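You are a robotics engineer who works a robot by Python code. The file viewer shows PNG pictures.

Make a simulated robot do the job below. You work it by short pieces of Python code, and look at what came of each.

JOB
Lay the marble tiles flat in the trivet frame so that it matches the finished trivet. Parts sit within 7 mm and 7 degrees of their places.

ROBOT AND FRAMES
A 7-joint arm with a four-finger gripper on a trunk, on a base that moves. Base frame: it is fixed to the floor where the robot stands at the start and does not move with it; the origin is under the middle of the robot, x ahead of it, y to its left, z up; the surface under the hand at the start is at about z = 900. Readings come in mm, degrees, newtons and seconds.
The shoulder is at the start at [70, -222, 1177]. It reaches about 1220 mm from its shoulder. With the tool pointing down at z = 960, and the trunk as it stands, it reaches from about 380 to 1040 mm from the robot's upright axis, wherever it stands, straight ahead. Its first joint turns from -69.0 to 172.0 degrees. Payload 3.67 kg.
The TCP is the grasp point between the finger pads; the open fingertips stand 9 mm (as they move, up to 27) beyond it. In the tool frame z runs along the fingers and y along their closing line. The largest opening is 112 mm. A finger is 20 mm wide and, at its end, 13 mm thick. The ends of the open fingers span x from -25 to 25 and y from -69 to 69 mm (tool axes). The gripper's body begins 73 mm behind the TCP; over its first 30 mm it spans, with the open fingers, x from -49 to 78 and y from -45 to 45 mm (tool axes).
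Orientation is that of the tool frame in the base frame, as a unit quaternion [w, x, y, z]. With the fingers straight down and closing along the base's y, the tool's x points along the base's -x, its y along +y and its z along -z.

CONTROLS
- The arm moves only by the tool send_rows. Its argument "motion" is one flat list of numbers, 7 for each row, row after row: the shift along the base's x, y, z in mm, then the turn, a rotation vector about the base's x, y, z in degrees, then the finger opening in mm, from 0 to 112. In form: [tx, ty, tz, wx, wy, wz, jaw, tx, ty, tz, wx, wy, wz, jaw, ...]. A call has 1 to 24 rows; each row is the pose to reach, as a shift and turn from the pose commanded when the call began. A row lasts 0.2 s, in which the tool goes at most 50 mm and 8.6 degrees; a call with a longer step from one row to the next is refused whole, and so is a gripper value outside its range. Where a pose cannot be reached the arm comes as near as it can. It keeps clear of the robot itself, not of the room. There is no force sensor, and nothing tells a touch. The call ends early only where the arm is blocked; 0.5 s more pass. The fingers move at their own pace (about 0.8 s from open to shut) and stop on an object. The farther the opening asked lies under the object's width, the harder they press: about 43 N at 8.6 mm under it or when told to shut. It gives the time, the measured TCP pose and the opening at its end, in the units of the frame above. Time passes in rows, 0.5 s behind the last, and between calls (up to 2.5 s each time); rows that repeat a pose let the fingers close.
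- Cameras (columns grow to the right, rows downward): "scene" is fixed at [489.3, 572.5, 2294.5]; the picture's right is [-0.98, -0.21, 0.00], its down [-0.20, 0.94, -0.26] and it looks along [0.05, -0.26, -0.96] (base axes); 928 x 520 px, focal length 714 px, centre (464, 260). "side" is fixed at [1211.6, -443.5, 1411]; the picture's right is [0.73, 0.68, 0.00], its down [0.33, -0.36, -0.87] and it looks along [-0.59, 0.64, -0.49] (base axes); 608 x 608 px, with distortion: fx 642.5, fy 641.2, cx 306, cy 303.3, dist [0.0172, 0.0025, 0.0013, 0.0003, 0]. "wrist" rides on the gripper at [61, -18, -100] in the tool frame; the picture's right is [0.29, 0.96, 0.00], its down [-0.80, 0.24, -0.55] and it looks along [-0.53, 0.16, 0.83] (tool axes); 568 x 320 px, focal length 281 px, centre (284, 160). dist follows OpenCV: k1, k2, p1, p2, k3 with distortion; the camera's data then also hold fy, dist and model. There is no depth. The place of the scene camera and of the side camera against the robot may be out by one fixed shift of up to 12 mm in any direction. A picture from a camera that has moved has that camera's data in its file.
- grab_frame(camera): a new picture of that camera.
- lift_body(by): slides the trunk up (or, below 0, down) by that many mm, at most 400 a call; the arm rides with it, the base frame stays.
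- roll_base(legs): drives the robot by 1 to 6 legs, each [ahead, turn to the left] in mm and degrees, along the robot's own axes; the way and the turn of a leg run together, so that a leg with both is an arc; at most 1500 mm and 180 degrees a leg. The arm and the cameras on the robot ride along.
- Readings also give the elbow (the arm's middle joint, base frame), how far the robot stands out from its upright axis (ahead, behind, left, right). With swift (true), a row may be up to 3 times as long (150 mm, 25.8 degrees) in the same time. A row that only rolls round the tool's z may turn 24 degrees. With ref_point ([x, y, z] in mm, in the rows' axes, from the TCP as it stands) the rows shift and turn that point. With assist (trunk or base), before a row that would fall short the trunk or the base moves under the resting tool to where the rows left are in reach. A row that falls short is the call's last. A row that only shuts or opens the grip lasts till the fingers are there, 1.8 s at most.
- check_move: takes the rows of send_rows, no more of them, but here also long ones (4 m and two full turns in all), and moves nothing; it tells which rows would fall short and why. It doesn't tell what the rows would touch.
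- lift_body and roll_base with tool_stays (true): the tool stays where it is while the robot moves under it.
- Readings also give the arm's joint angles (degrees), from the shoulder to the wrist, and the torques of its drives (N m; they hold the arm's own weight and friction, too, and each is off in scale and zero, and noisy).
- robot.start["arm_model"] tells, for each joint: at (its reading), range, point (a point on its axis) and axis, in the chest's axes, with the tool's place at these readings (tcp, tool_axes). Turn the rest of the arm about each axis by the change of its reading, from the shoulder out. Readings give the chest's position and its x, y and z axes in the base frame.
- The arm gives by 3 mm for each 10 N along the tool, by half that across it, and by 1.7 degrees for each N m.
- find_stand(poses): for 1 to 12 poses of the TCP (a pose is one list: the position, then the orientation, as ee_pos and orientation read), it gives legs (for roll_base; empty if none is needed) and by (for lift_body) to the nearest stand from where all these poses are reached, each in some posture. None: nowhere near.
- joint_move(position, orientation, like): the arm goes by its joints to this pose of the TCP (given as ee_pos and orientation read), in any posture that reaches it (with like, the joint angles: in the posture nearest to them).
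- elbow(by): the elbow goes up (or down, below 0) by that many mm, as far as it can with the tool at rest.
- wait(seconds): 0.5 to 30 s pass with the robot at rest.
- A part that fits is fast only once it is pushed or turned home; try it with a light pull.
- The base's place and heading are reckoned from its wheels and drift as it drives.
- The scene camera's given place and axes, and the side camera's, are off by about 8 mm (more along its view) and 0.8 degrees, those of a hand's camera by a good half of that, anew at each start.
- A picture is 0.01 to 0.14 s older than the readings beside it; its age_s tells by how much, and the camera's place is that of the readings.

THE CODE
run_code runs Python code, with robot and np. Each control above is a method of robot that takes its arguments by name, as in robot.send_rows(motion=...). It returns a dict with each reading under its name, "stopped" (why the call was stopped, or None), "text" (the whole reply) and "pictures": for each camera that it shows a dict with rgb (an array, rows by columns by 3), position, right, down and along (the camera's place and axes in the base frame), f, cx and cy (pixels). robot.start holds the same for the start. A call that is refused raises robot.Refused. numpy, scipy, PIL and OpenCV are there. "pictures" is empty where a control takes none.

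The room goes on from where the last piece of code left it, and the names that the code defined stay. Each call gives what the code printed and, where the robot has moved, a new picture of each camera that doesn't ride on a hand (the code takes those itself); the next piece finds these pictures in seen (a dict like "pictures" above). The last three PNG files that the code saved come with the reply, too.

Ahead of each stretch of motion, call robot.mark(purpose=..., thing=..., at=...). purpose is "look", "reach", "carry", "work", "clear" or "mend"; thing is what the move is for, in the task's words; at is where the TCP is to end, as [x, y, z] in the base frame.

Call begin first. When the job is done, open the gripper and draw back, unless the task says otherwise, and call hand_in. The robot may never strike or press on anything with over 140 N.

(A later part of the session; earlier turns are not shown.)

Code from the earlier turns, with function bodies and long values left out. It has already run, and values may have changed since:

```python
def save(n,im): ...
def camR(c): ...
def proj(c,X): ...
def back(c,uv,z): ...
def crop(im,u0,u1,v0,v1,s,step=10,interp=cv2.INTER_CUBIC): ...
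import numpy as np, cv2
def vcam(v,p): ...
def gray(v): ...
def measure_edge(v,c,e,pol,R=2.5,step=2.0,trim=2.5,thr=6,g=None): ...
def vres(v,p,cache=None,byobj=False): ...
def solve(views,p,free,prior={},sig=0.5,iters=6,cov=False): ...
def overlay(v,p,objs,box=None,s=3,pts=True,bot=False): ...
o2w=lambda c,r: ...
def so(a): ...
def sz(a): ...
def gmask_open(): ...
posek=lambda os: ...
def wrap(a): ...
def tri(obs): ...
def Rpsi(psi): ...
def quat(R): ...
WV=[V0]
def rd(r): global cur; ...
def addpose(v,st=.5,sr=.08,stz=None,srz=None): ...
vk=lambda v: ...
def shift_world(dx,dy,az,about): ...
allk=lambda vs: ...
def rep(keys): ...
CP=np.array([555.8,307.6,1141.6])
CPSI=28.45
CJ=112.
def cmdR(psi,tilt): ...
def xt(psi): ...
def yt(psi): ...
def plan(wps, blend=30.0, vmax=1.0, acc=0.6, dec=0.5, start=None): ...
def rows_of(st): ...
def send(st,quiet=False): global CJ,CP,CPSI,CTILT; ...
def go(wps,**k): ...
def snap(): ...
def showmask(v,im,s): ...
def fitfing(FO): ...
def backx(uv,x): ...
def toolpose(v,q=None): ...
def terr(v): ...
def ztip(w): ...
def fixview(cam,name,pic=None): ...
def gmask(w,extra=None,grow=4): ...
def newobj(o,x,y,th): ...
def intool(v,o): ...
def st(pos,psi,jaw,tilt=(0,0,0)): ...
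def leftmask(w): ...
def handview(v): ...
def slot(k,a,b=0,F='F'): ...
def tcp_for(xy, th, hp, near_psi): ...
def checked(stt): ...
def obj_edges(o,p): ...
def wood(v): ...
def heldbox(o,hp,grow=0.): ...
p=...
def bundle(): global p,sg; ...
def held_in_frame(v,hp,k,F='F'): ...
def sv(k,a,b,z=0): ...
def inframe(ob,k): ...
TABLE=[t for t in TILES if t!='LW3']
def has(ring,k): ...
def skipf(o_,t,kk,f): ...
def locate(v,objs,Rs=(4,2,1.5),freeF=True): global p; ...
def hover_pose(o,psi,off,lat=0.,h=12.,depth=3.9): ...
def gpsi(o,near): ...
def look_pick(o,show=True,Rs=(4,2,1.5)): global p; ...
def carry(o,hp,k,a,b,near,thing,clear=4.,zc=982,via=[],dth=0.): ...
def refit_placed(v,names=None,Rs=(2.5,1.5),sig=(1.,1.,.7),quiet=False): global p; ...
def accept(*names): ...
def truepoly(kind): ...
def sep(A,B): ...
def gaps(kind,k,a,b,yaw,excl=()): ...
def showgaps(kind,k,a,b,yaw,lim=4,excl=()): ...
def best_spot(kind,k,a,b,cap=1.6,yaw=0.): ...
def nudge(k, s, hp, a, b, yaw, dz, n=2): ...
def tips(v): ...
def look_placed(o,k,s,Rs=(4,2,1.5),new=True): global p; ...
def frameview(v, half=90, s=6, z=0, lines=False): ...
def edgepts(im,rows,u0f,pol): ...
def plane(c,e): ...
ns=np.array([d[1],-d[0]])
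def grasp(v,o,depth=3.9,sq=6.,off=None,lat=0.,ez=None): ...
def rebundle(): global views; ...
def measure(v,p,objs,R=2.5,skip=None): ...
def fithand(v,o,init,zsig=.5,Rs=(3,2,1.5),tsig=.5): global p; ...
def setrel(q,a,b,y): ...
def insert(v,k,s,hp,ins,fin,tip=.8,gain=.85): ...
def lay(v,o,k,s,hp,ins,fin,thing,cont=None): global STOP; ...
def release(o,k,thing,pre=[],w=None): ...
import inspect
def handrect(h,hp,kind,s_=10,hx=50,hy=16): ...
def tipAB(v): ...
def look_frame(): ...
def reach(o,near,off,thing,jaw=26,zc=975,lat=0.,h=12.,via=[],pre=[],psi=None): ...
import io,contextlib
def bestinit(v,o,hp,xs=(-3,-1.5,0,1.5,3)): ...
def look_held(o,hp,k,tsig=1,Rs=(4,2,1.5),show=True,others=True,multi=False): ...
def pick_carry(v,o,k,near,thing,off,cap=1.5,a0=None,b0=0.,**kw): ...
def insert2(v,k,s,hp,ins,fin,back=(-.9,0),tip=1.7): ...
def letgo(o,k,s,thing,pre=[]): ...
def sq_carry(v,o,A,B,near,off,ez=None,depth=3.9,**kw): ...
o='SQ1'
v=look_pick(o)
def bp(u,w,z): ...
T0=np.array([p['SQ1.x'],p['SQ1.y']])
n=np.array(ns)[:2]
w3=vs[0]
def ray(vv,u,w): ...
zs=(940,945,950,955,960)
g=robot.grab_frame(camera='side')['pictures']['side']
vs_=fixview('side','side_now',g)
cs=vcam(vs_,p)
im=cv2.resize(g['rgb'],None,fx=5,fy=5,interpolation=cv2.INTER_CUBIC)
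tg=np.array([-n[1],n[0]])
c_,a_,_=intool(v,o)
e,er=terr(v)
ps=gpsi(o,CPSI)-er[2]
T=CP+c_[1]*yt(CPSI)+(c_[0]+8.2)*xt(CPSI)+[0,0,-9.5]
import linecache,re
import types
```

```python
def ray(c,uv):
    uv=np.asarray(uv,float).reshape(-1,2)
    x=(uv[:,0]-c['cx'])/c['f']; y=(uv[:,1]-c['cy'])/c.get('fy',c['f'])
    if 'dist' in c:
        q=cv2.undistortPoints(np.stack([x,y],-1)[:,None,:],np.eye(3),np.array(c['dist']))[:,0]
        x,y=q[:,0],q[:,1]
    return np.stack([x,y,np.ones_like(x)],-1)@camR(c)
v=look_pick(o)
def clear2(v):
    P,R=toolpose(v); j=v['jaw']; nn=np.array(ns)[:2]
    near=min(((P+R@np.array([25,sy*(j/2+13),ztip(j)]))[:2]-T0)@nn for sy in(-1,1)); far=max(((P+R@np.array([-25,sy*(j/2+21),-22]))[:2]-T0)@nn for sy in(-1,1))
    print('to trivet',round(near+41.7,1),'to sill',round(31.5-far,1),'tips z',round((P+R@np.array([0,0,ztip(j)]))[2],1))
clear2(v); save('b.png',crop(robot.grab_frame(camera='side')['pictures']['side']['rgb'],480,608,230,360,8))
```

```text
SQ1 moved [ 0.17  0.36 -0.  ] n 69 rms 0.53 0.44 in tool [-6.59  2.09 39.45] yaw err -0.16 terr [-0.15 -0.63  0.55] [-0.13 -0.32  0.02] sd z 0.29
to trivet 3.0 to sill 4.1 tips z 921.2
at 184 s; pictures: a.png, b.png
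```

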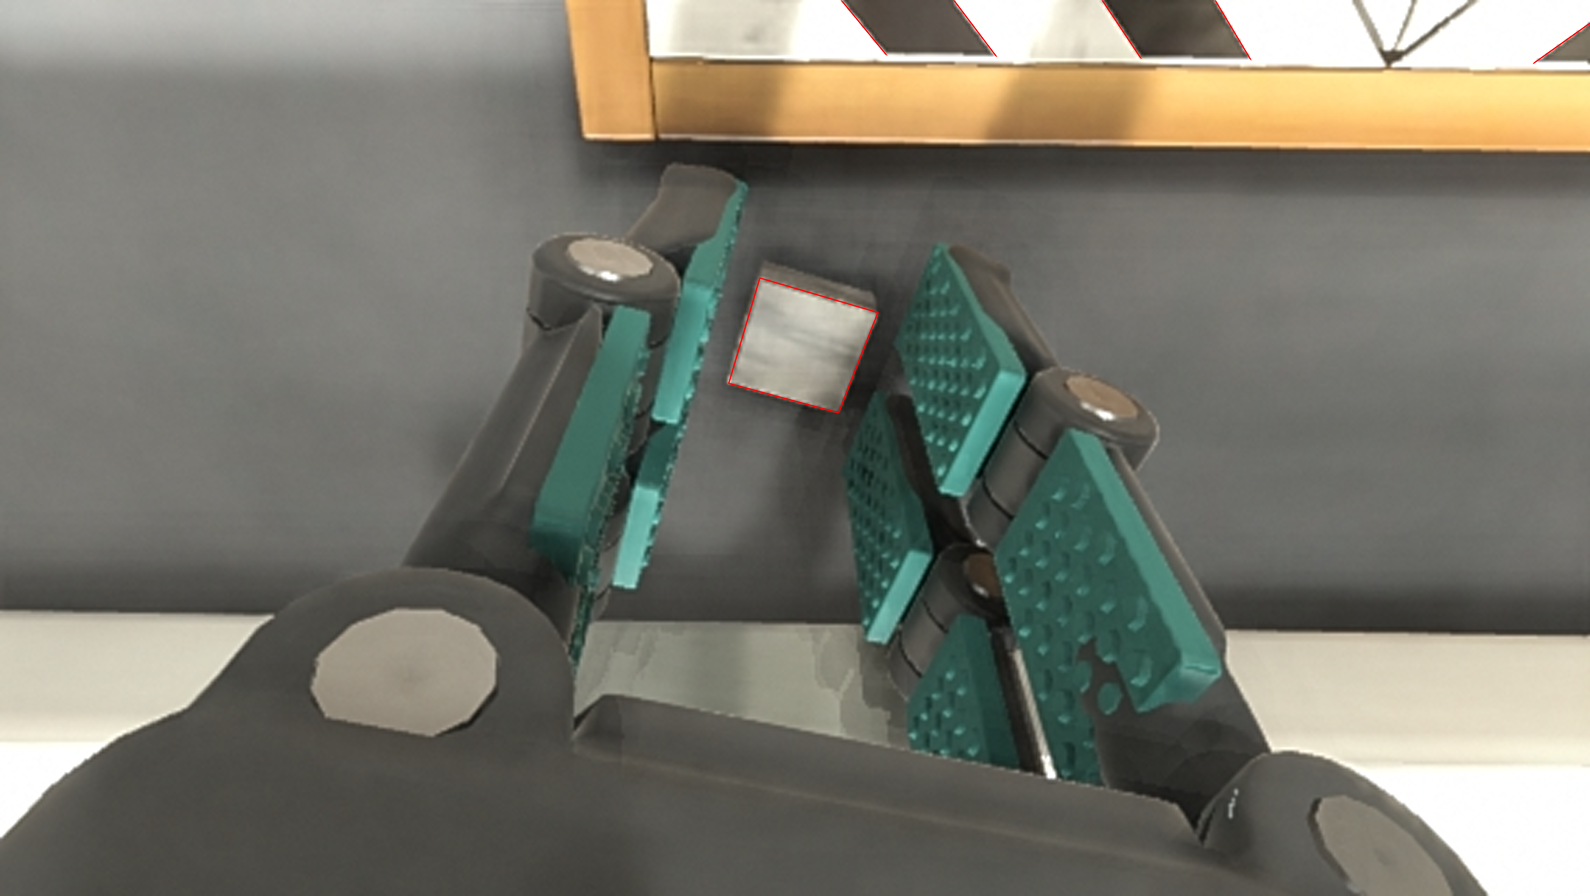

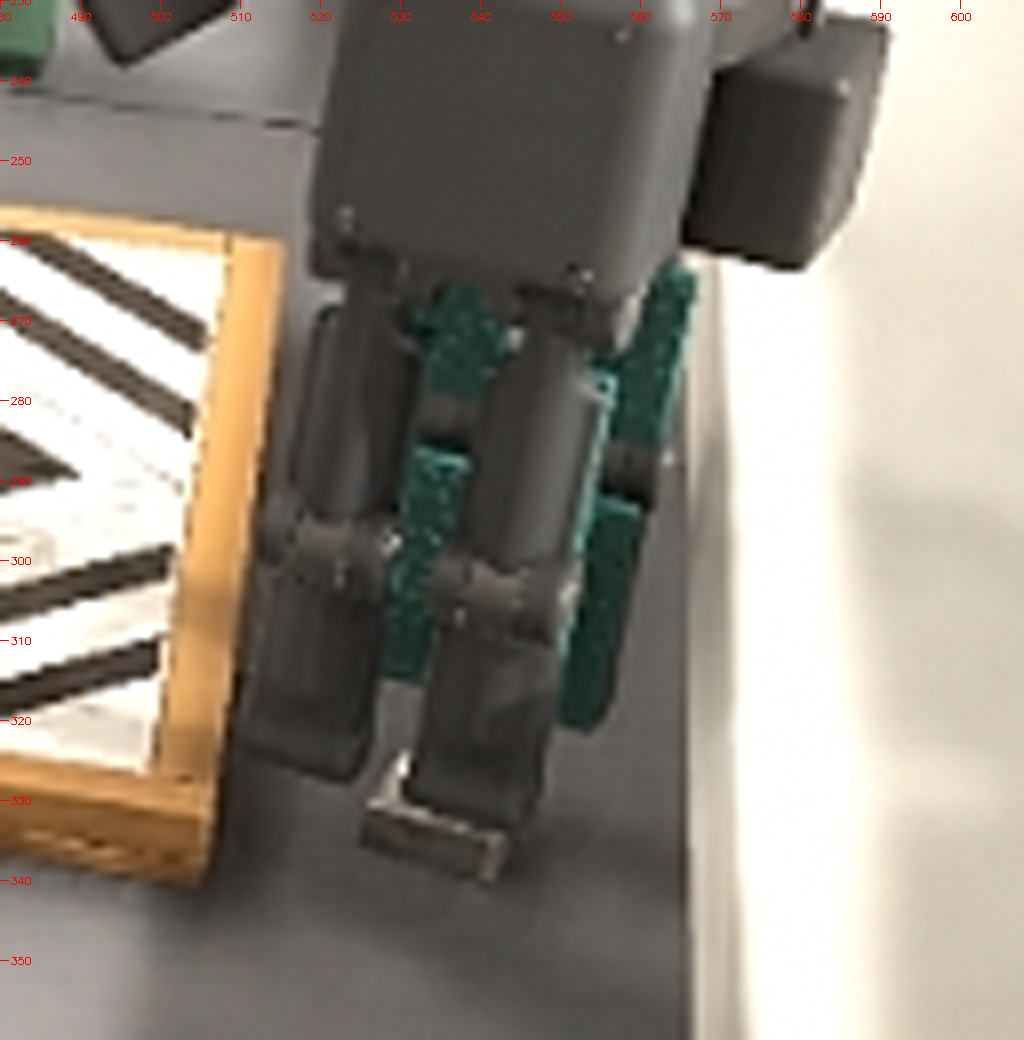

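```python
def grasp(v,o,depth=3.9,sq=6.,off=None,lat=0.,ez=None):
    w=p[o[:2]+'.w']+.3; c,a,_=intool(v,o); e,er=terr(v)
    ps=gpsi(o,CPSI)-er[2]; ez=max(e[2],.3*e[2]+.7*.5) if ez is None else ez
    dz=-(c[2]-(ztip(w)-depth))+(e[2]-ez)
    T=CP+(c[1]-lat)*yt(CPSI)+[0,0,dz]
    if off is not None: T=T+(c[0]+off)*xt(CPSI)
    rows=list(plan([(T,ps,w+8 if CJ>w+11.2 else CJ)],vmax=.4,acc=.3,dec=.13))+[st(T,ps,w-sq)]
    send(rows)
    th=wrap(p[o+'.th']-gpsi(o,ps))
    if abs(cur['gripper_width']-w)>1.5: raise RuntimeError('grip reads %s'%cur['gripper_width'])
    TABLE.remove(o)
    return np.array([-c[0] if off is None else off,0,th,-(ztip(w)-depth),0,0])
def bestinit(v,o,hp,xs=(-3,-1.5,0,1.5,3)):
    res=[]
    for d in xs:
        with contextlib.redirect_stdout(io.StringIO()):
            try: h,ob,q=fithand(v,o,np.r_[hp[0]+d,hp[1:]],tsig=1,zsig=.35)
            except Exception as e: continue
        n=np.bincount(h['M'][ob][0]%4,minlength=4); res.append((n.sum(),q[0]))
    print('starts',[(int(n),round(float(x_),2)) for n,x_ in res]); n,x_=max(res,key=lambda r:(r[0],-abs(r[1]-hp[0])))
    return np.r_[x_,hp[1:]]
showgaps('SQ',0,-13,-10.6,0,lim=6)
hp=grasp(v,o,off=6.6,lat=.4,ez=.8); hp[2]=0
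carry(o,hp,0,-13,-10.6,-21,'square white marble tile',clear=3.5,zc=990)
v,hp,s=look_held(o,hp,0,multi=True); showgaps('SQ',0,*s[:3],lim=6)
```

```text
gaps at [-13.  -10.6   0. ] {'SB1@f': 2.13, 'SB2@f': 2.78, 'SQ4@f': 2.58}
t 185.7 rows 4 cmd [900.65 381.31 930.91] 7.92 read-cmd [ 0.15 -0.21  0.39] [-0.11 -0.12  0.11] jaw 23.8 q [110.1, 8.7, 37.4, 57.2, -42.5, -65.4, 48.1] chest 1179.2
t 189.0 rows 14 cmd [676.66   1.09 952.54] -21.04 read-cmd [ 0.34 -1.49 -0.54] [ 0.    0.   -0.27] jaw 23.8 q [148.6, 32.4, 7.8, 124.0, -56.8, -38.7, 88.7] chest 1177.8
starts [(34, 2.58), (50, 6.11), (50, 6.13), (17, 8.09), (16, 9.59)]
in hand x,y,th,ztop,roll,pitch [  6.12  -0.27  -0.12 -22.99  -0.01  -0.09] rms 0.15 [15 18 17  0]
dF [ 0.14 -0.01 -0.01] nF 930 rms 0.21 terr [-1.32 -0.79  0.08] [ 0.02 -0.05 -0.22]
HELD a,b,yaw,top,lean a,lean b [-14.48 -11.9   -0.34  12.6   -0.13  -0.03] tips over frame 8.72
   MW1@f k 0 was [46.9  1.3 -0.1] seen [46.83  1.3  -0.04] n [27  0 20  0] rms 0.12
   MW2@f k 1 was [46.95 -0.8   0.1 ] seen [46.94 -0.87  0.11] n [21 19  4  0] rms 0.25
   MW3@f k 3 was [45.3   1.3   0.35] seen [45.17  1.39  0.35] n [22  0  0 17] rms 0.11
   MW4@f k 2 was [47.05  0.9  -0.15] seen [47.19  0.8  -0.08] n [104  20  29  19] rms 0.22
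   SB1@f k 2 was [33.3  1.3  0.1] seen [33.86  1.3   0.03] n [ 0  0 16  0] rms 0.16
gaps at [-14.48 -11.9   -0.34] {'SB1@f': 0.58, 'SB2@f': 1.41, 'SQ4@f': 4.0}
at 189 s; pictures: scene, side, a.png, b.png, c.png
```

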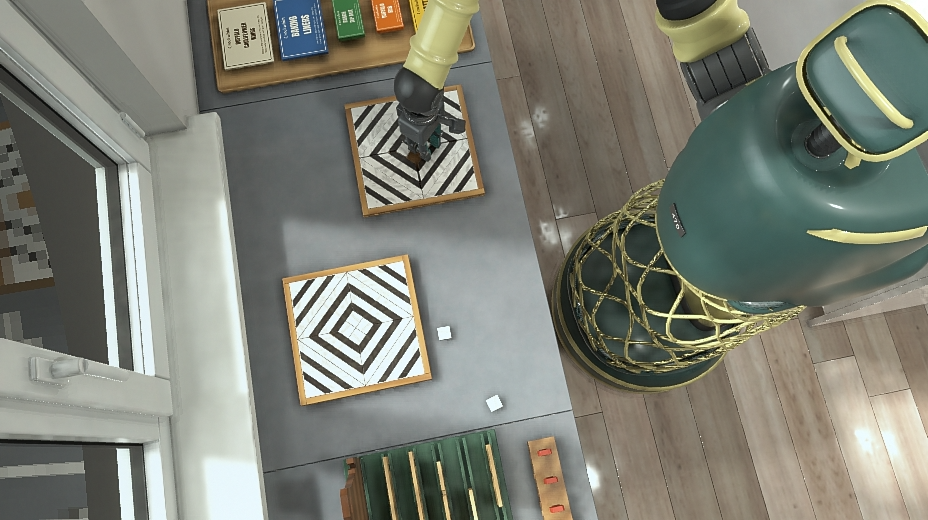

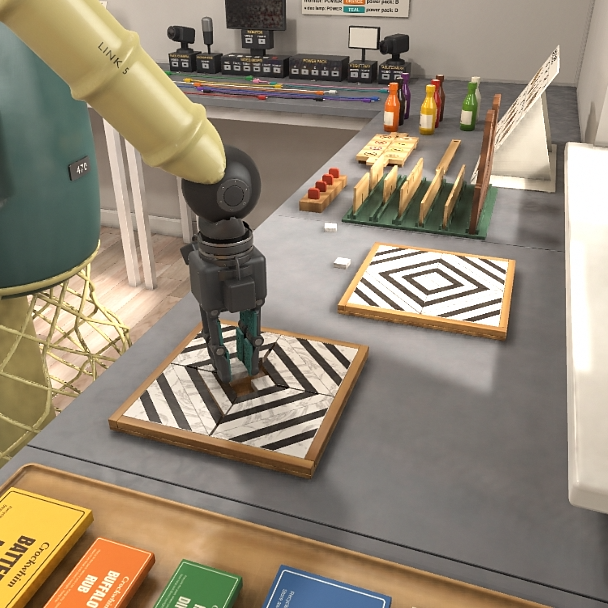

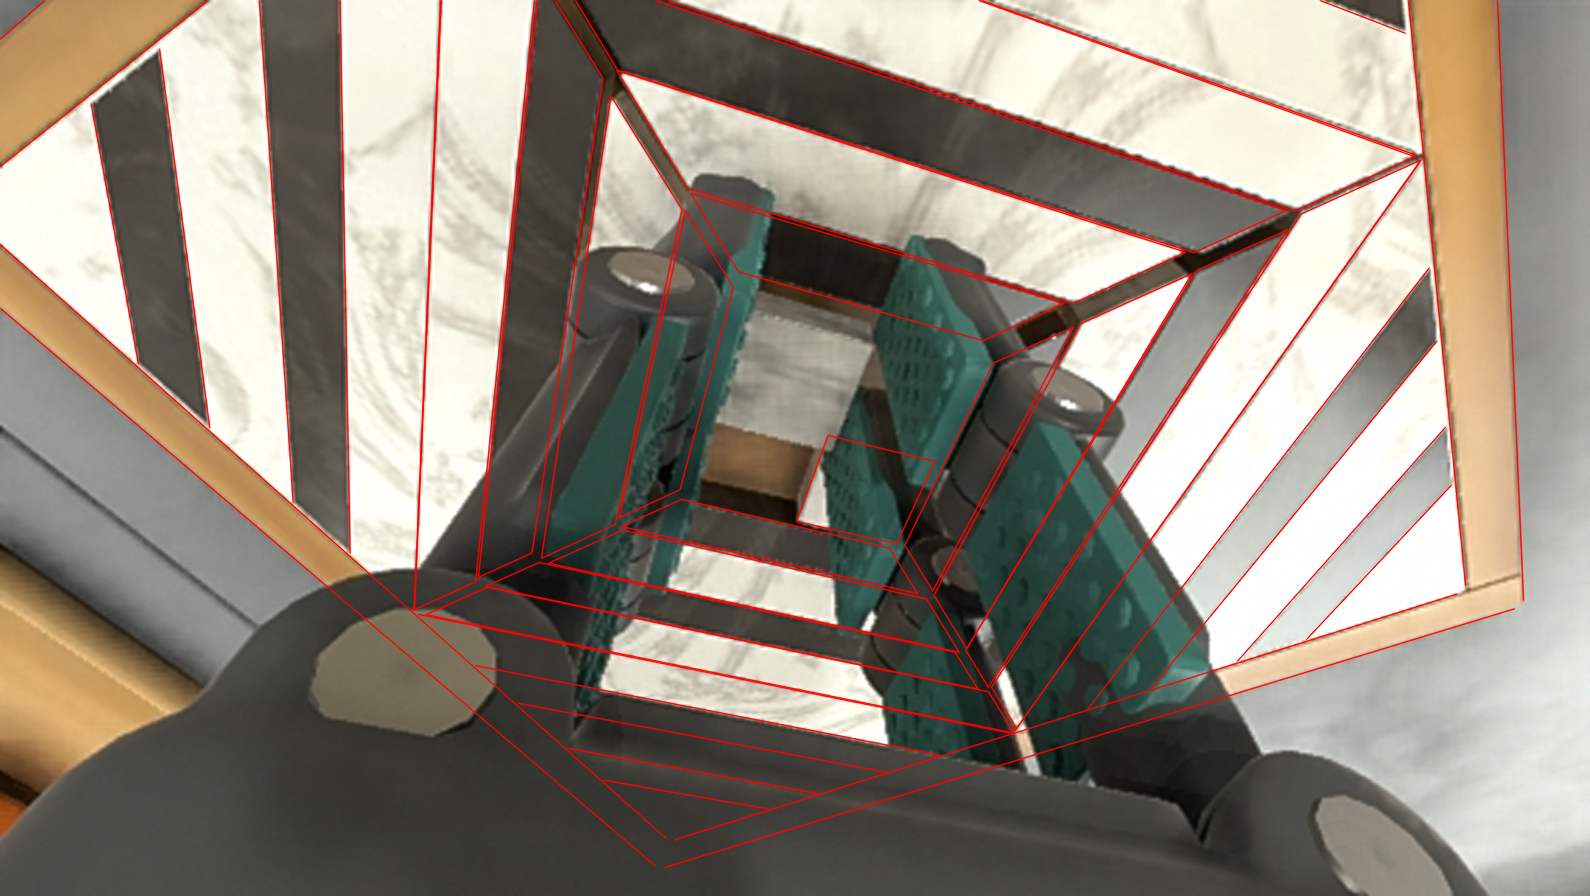

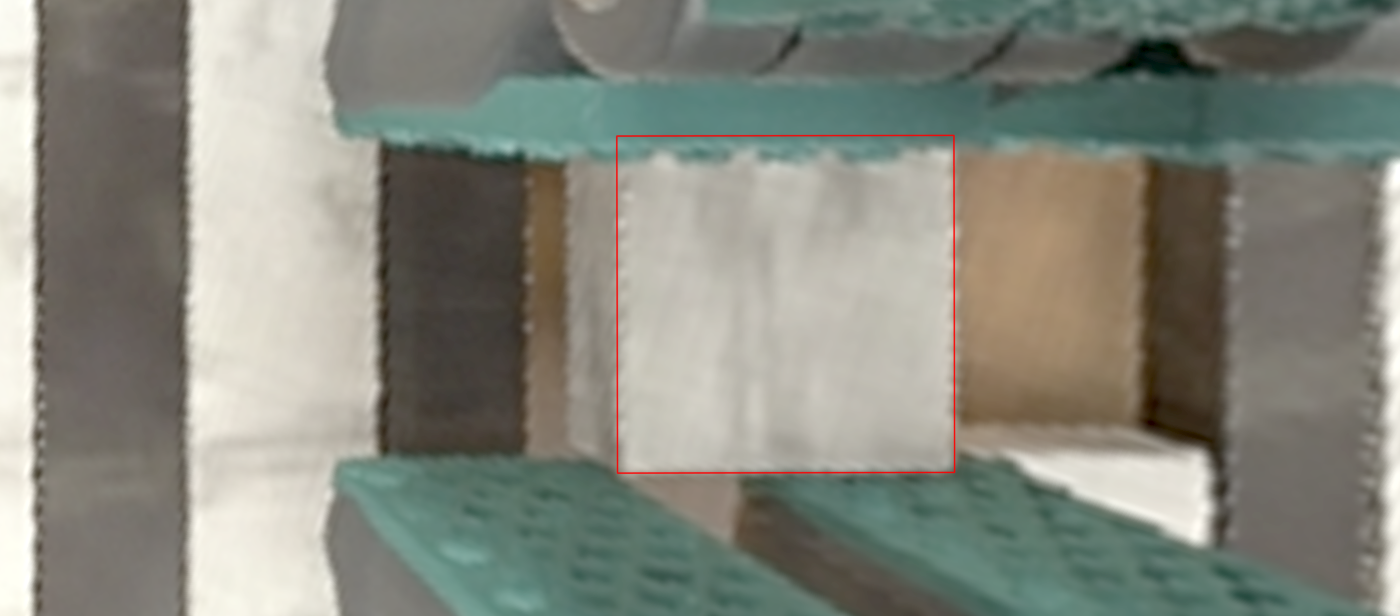

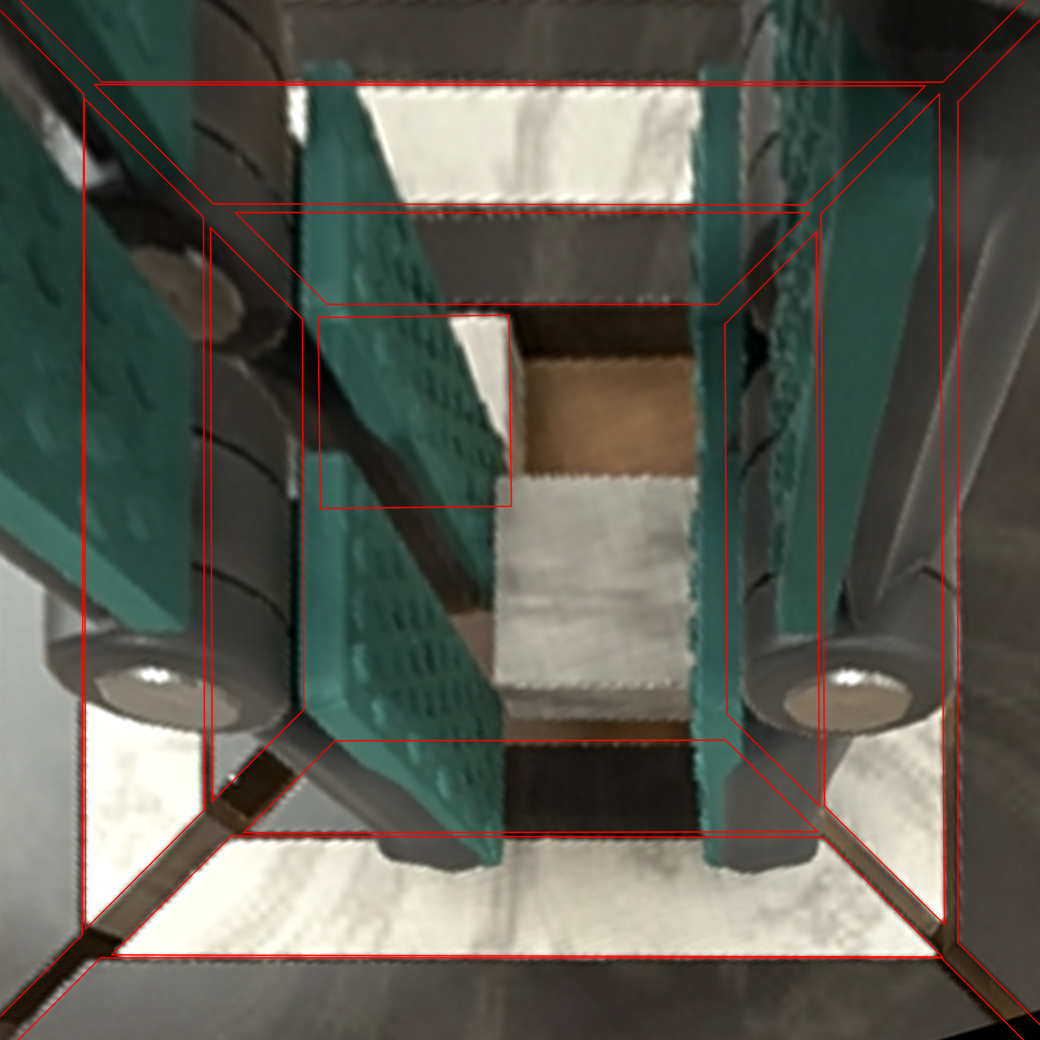

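```python
send(insert(v,0,s,hp,(-13.2,-11.3,0),(-14.3,-15.3,0),tip=1.3))
v,hp2,s=look_held(o,hp,0); print(cur['joint torques'])
```

```text
t 190.3 rows 5 cmd [675.59  -2.18 945.12] -20.71 read-cmd [2.61 0.28 1.38] [ 0.23 -0.04 -0.14] jaw 23.8 q [148.0, 32.3, 7.4, 124.1, -57.3, -37.9, 88.4] chest 1177.8
in hand x,y,th,ztop,roll,pitch [  6.2   -0.25  -0.12 -23.    -0.01   0.13] rms 0.15 [15 18 17  0]
dF [ 0.   -0.07 -0.  ] nF 944 rms 0.24 terr [-0.03  0.41  0.45] [ 0.07 -0.05 -0.04]
HELD a,b,yaw,top,lean a,lean b [-13.45 -13.67   0.18   5.54   0.11  -0.07] tips over frame 1.67
   MW1@f k 0 was [46.9  1.3 -0.1] seen [46.85  1.3  -0.01] n [28  0 22  0] rms 0.11
   MW2@f k 1 was [46.95 -0.8   0.1 ] seen [46.91 -0.94  0.1 ] n [22 20  3  0] rms 0.23
   MW3@f k 3 was [45.3   1.3   0.35] seen [45.17  1.44  0.39] n [21  0  0 16] rms 0.15
   MW4@f k 2 was [47.05  0.9  -0.15] seen [47.18  0.85 -0.06] n [108  19  30  20] rms 0.2
[34.12, -16.43, 4.08, -5.72, 0.73, 0.12, 0.27]
at 190 s; pictures: scene, side, a.png, b.png, c.png
```

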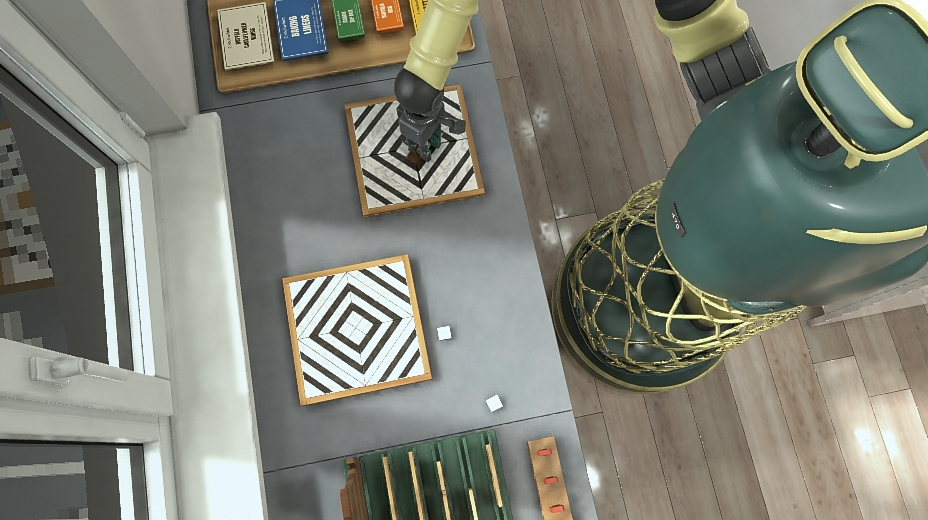

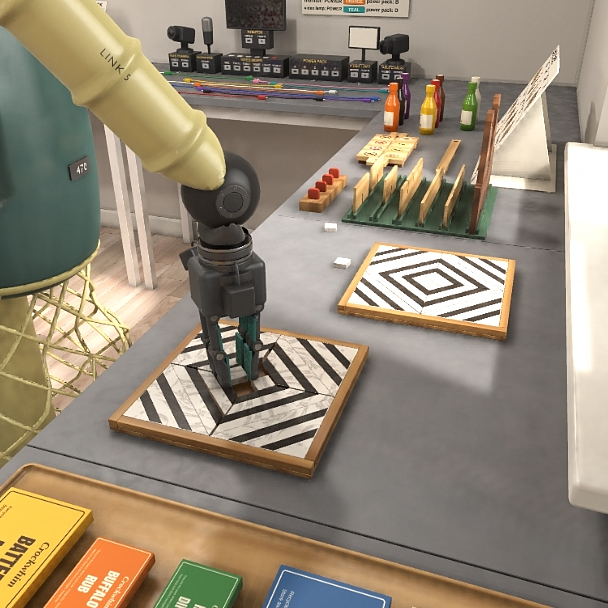

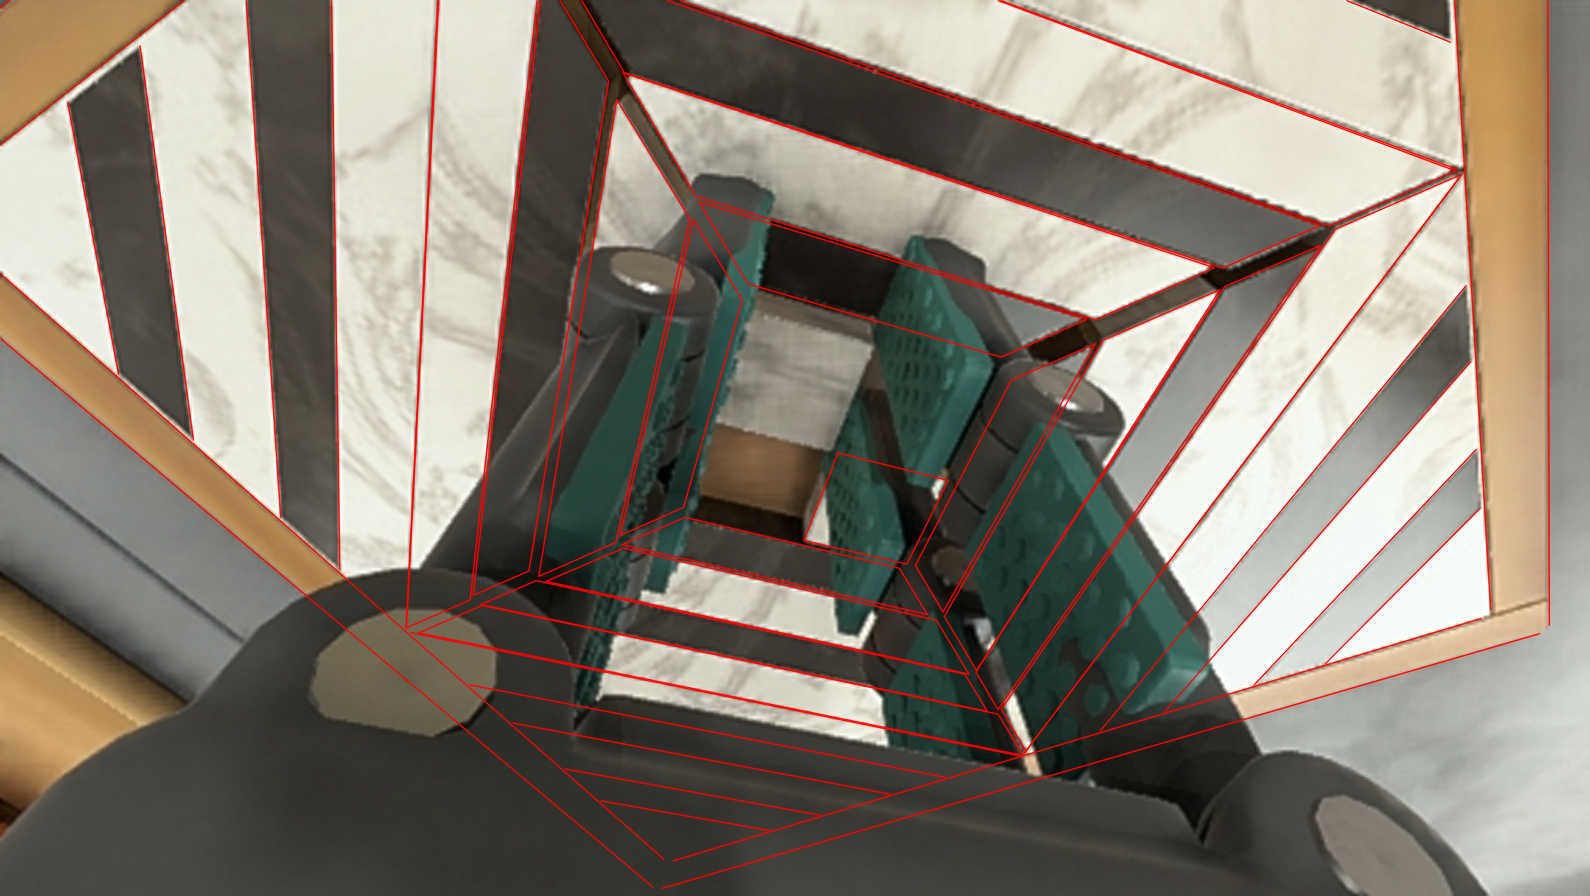

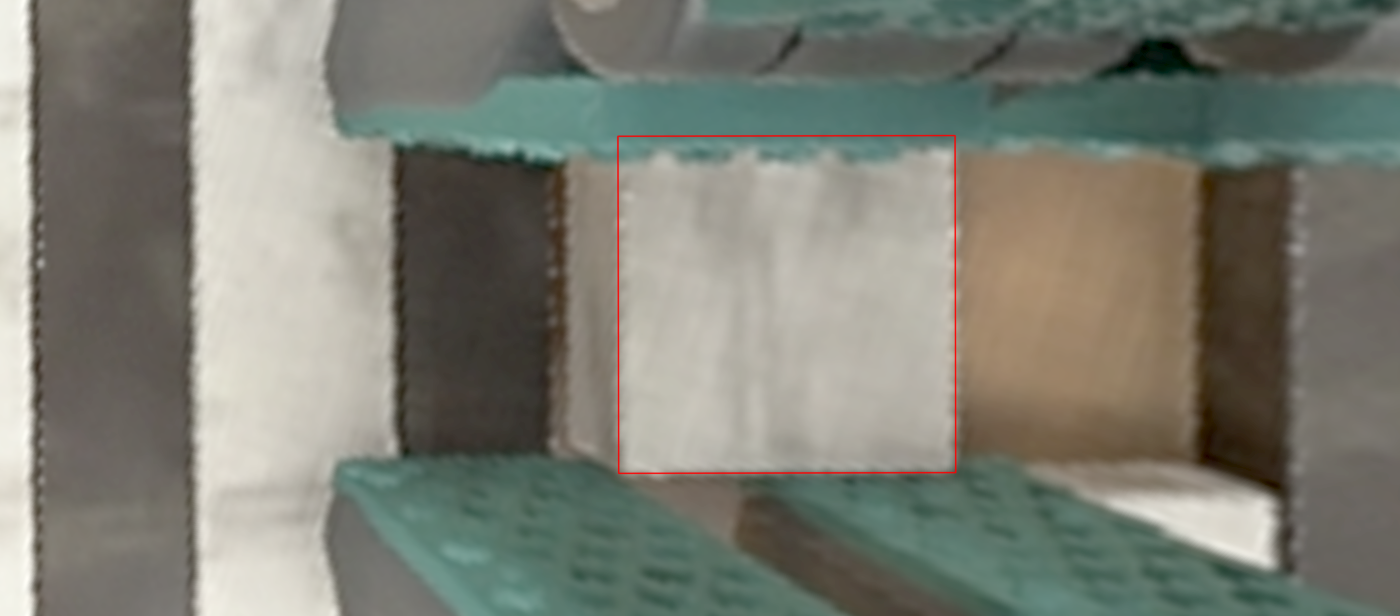

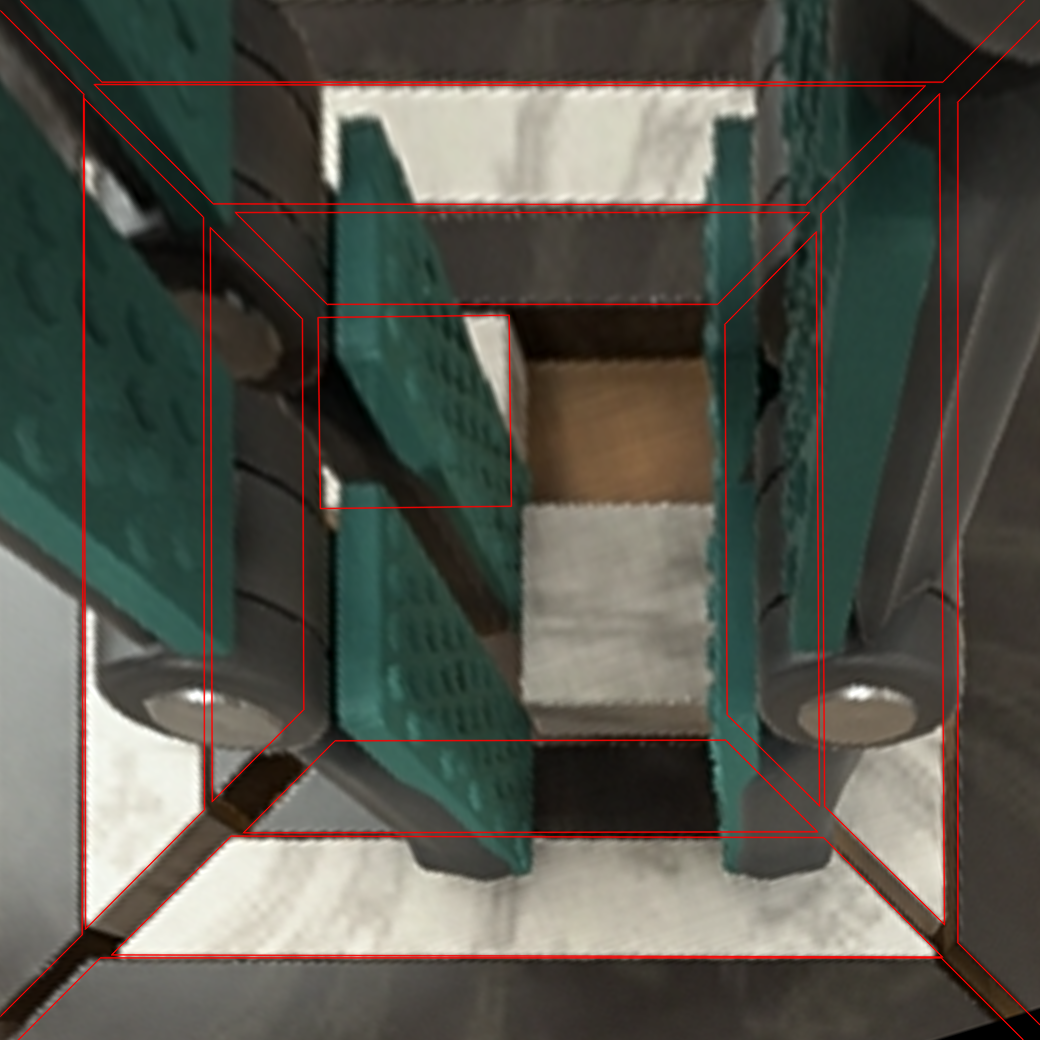

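```python
r1=nudge(0,s,hp2,-14.5,-15.2,0,0,n=1)[0]
pre=[r1,r1+np.r_[sv(0,0,-.1),np.zeros(5)],r1+np.r_[sv(0,0,.8),np.zeros(5)]]
s[:3]=(-14.4,-14.4,0); setrel('MW3@f',46.6,1.4,0); setrel('SB2@f',32.9,.1,0)
v=letgo(o,0,s,'square white marble tile',pre=pre); save('b.png',frameview(v,half=45,s=12))
```

```text
t 192.5 rows 3 cmd [674.36  -2.47 957.12] -20.89 read-cmd [1.64 0.17 1.38] [ 0.23 -0.04  0.04] jaw 37.1 q [149.5, 32.4, 7.4, 124.4, -56.2, -38.9, 87.6] chest 1177.8
dF [-0.    0.1   0.01] nF 960 rms 0.23 terr [-0.34  0.01  0.91] [ 0.05 -0.04  0.11]
   SQ1@f k 0 was [-14.4 -14.4   0. ] seen [-15.11 -14.28   0.79] n [17 16 19 17] rms 0.3
   LW3@f k 1 was [73.5  1.   0. ] seen [73.28  0.81  0.  ] n [62 19 37  0] rms 0.38
   LW2@f k 2 was [73.4 -0.  -0.1] seen [73.68  0.39 -0.28] n [ 74   0 106  20] rms 0.31
   LW4@f k 0 was [73.1   1.45  0.  ] seen [72.97  1.45  0.11] n [39  0 41  0] rms 0.21
   LW1@f k 3 was [73.44  0.04 -0.04] seen [73.04  0.04  0.3 ] n [54  0 35  0] rms 0.25
   MW1@f k 0 was [46.9  1.3 -0.1] seen [46.81  1.3  -0.12] n [35  0 34  0] rms 0.16
   MW2@f k 1 was [46.95 -0.8   0.1 ] seen [46.93 -0.94  0.09] n [19 18  0  0] rms 0.1
   MW3@f k 3 was [46.6  1.4  0. ] seen [46.76  1.35  0.07] n [18  0  0 11] rms 0.09
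   MW4@f k 2 was [47.05  0.9  -0.15] seen [47.16  0.91 -0.11] n [99 16 39 18] rms 0.17
   SB1@f k 2 was [33.3  1.3  0.1] seen [32.79  1.3   0.27] n [ 0  0 22  0] rms 0.34
   SQ4@f k 0 was [13.51 13.16  0.69] seen [13.57 13.74  0.68] n [ 6  0  3 13] rms 0.13
gaps at [-15.11 -14.28   0.79] {'SB1@f': -0.11, 'SB2@f': 0.37}
at 193 s; pictures: scene, side, a.png, c.png, b.png
```

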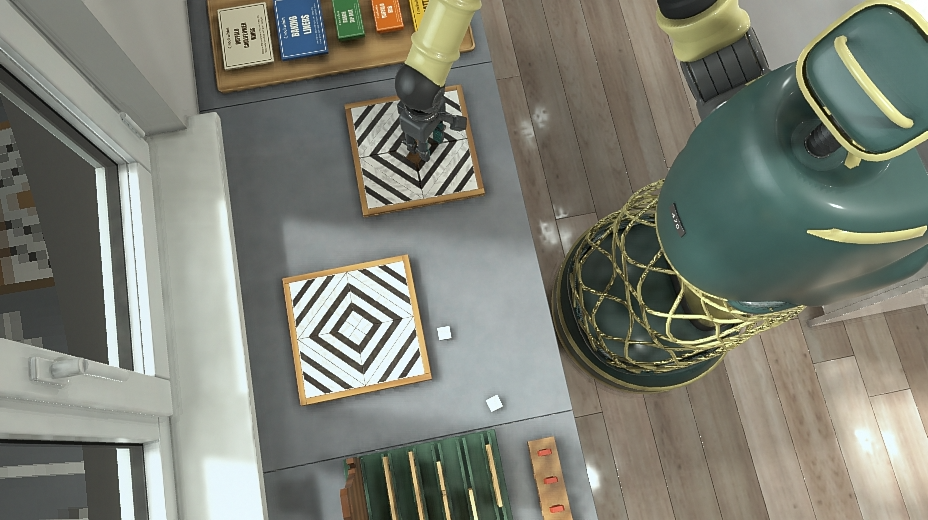

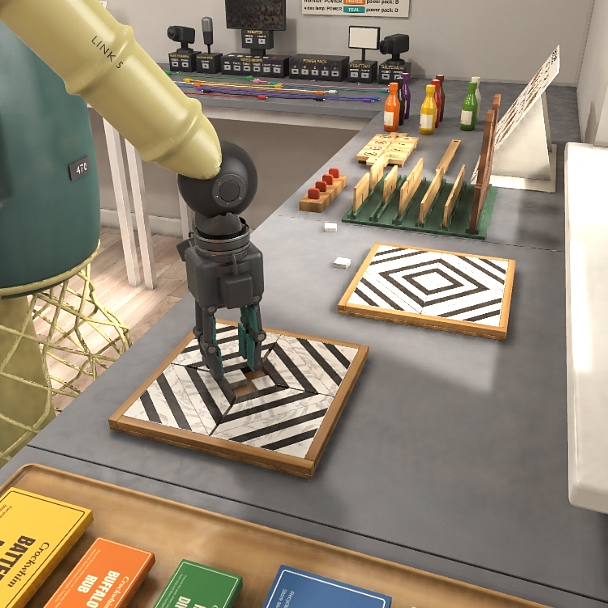

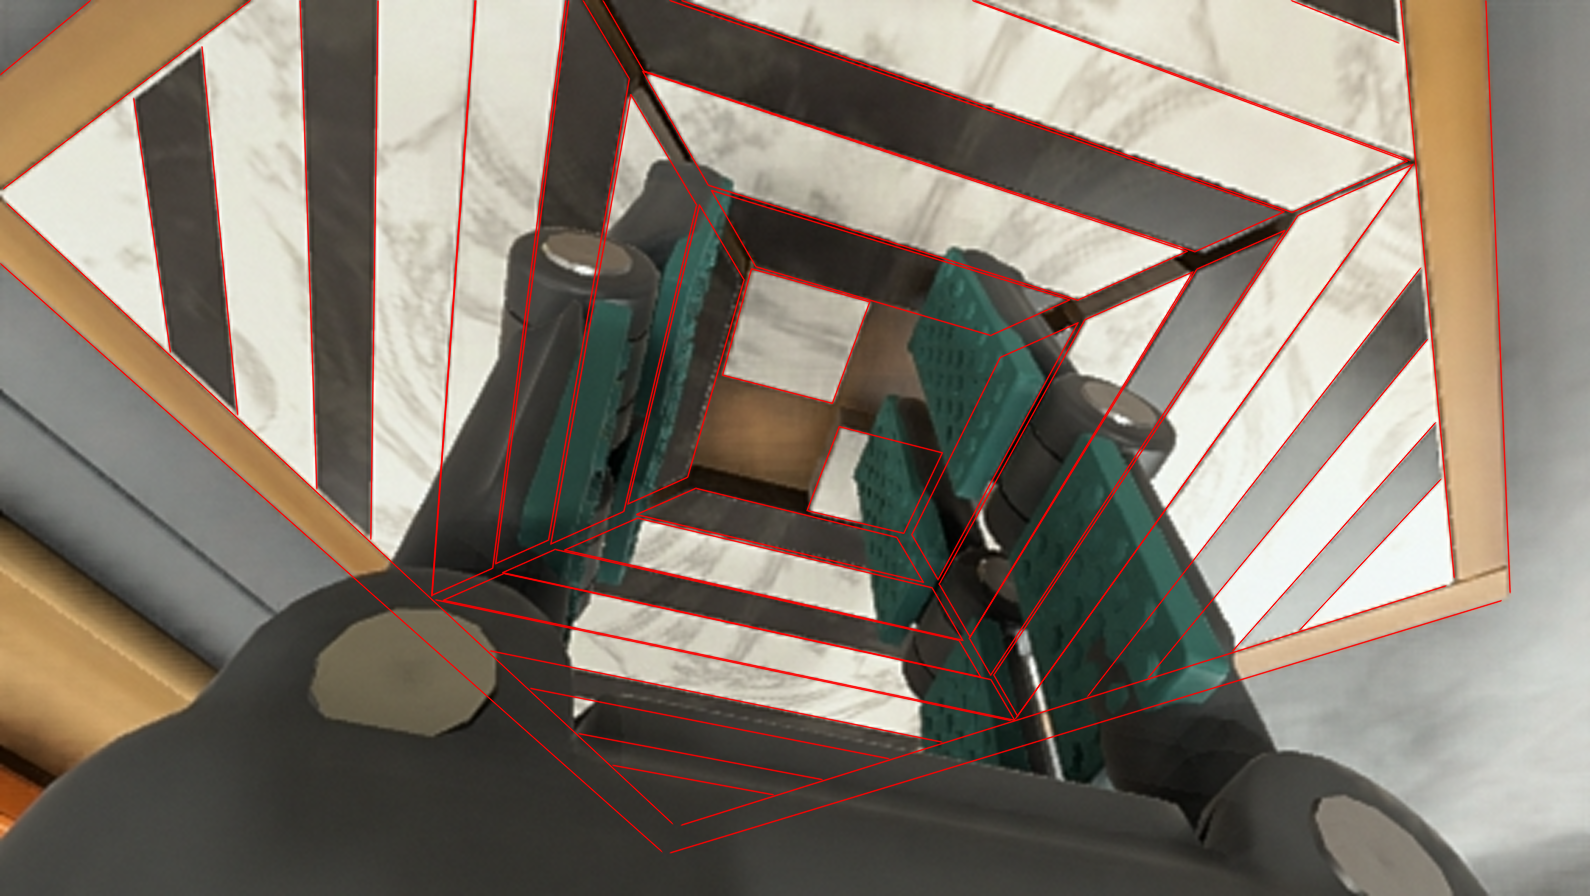

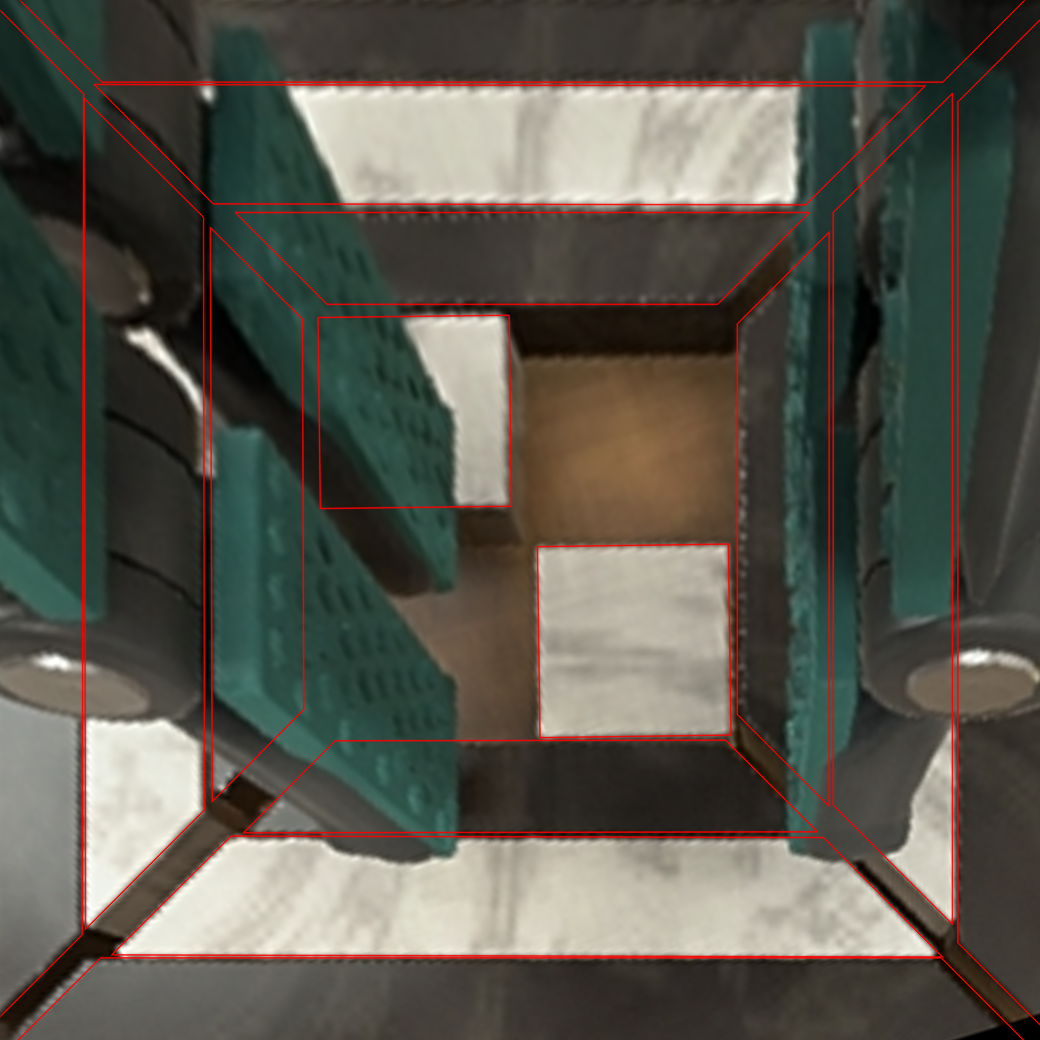

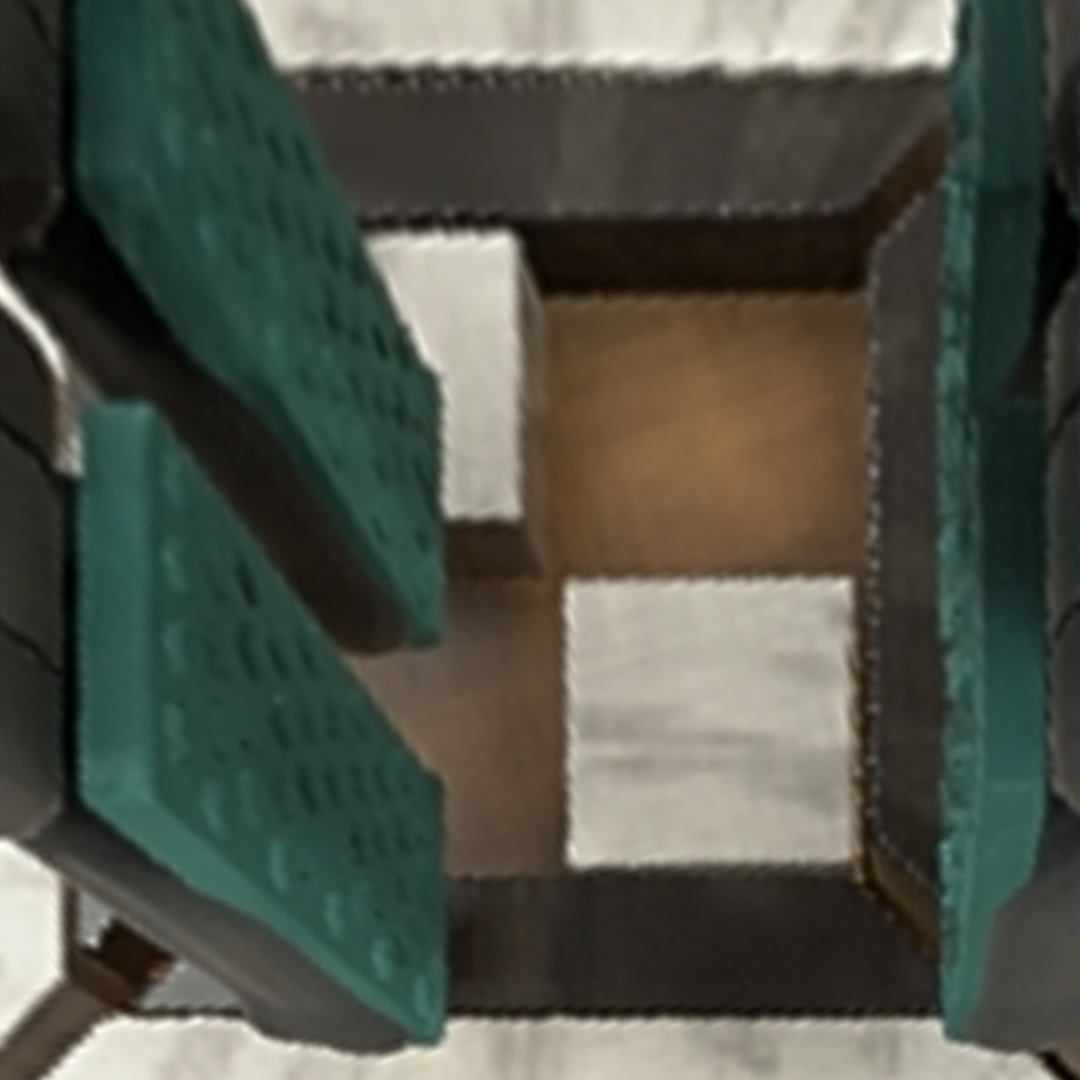

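```python
setrel('SQ1@f',-15.0,-14.3,.8); setrel('MW3@f',46.75,1.35,.05); setrel('SB2@f',33.1,.1,0); setrel('SQ4@f',13.5,13.25,.7)
wv=[w_ for w_ in WV if np.linalg.norm(w_['tcp'][:2]-[428.8,355.4])<5][0]; cw=vcam(wv,p); Q3=np.array([p['SQ3.x'],p['SQ3.y']])
for nm,uv,z in (('base corner',(1450,545),905),('base edge',(1325,745),905),('rail end',(1462,600),915),('rail end2',(1437,645),915),('rail3',(1380,725),915),('slat',(1540,635),915)):
    X=np.ravel(back(cw,np.array(uv)/2.8,z)); print(nm,X,X[:2]-Q3,np.linalg.norm(X[:2]-Q3))
for psi_ in (38.4,-51.6):
    H=hover_pose('SQ3',psi_,0); print(psi_,robot.check_move(motion=rows_of(np.array([st(CP+[0,0,20],CPSI,CJ),st(H,psi_,CJ)])))['text'])
print([(j['range'] if isinstance(j,dict) else j) for j in (robot.start['arm_model']['joints'] if 'joints' in robot.start['arm_model'] else [])])
print([ (w_['tcp'].round(),round(w_['cmd'][1]),w_['rd']['joint angles']) for w_ in WV if w_['tcp'][1]>300])
```

```text
base corner [415.99 518.17 905.  ] [-9.43 42.96] 43.988199775768194
base edge [484.41 548.62 905.  ] [58.98 73.41] 94.16682689257107
rail end [423.39 521.05 915.  ] [-2.04 45.84] 45.88740006210363
rail end2 [436.41 528.19 915.  ] [10.98 52.98] 54.10596637284661
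rail3 [464.12 539.66 915.  ] [38.69 64.45] 75.1753093886384
slat [423.58 547.4  915.  ] [-1.85 72.19] 72.21812055119766
38.4 every row is in reach
-51.6 every row is in reach
[]
Traceback (most recent call last):
  File "code104", line 8, in <module>
    print([ (w_['tcp'].round(),round(w_['cmd'][1]),w_['rd']['joint angles']) for w_ in WV if w_['tcp'][1]>300])
                                     ~~^^^^^^^
KeyError: 'cmd'
at 193 s; pictures: scene, side
```

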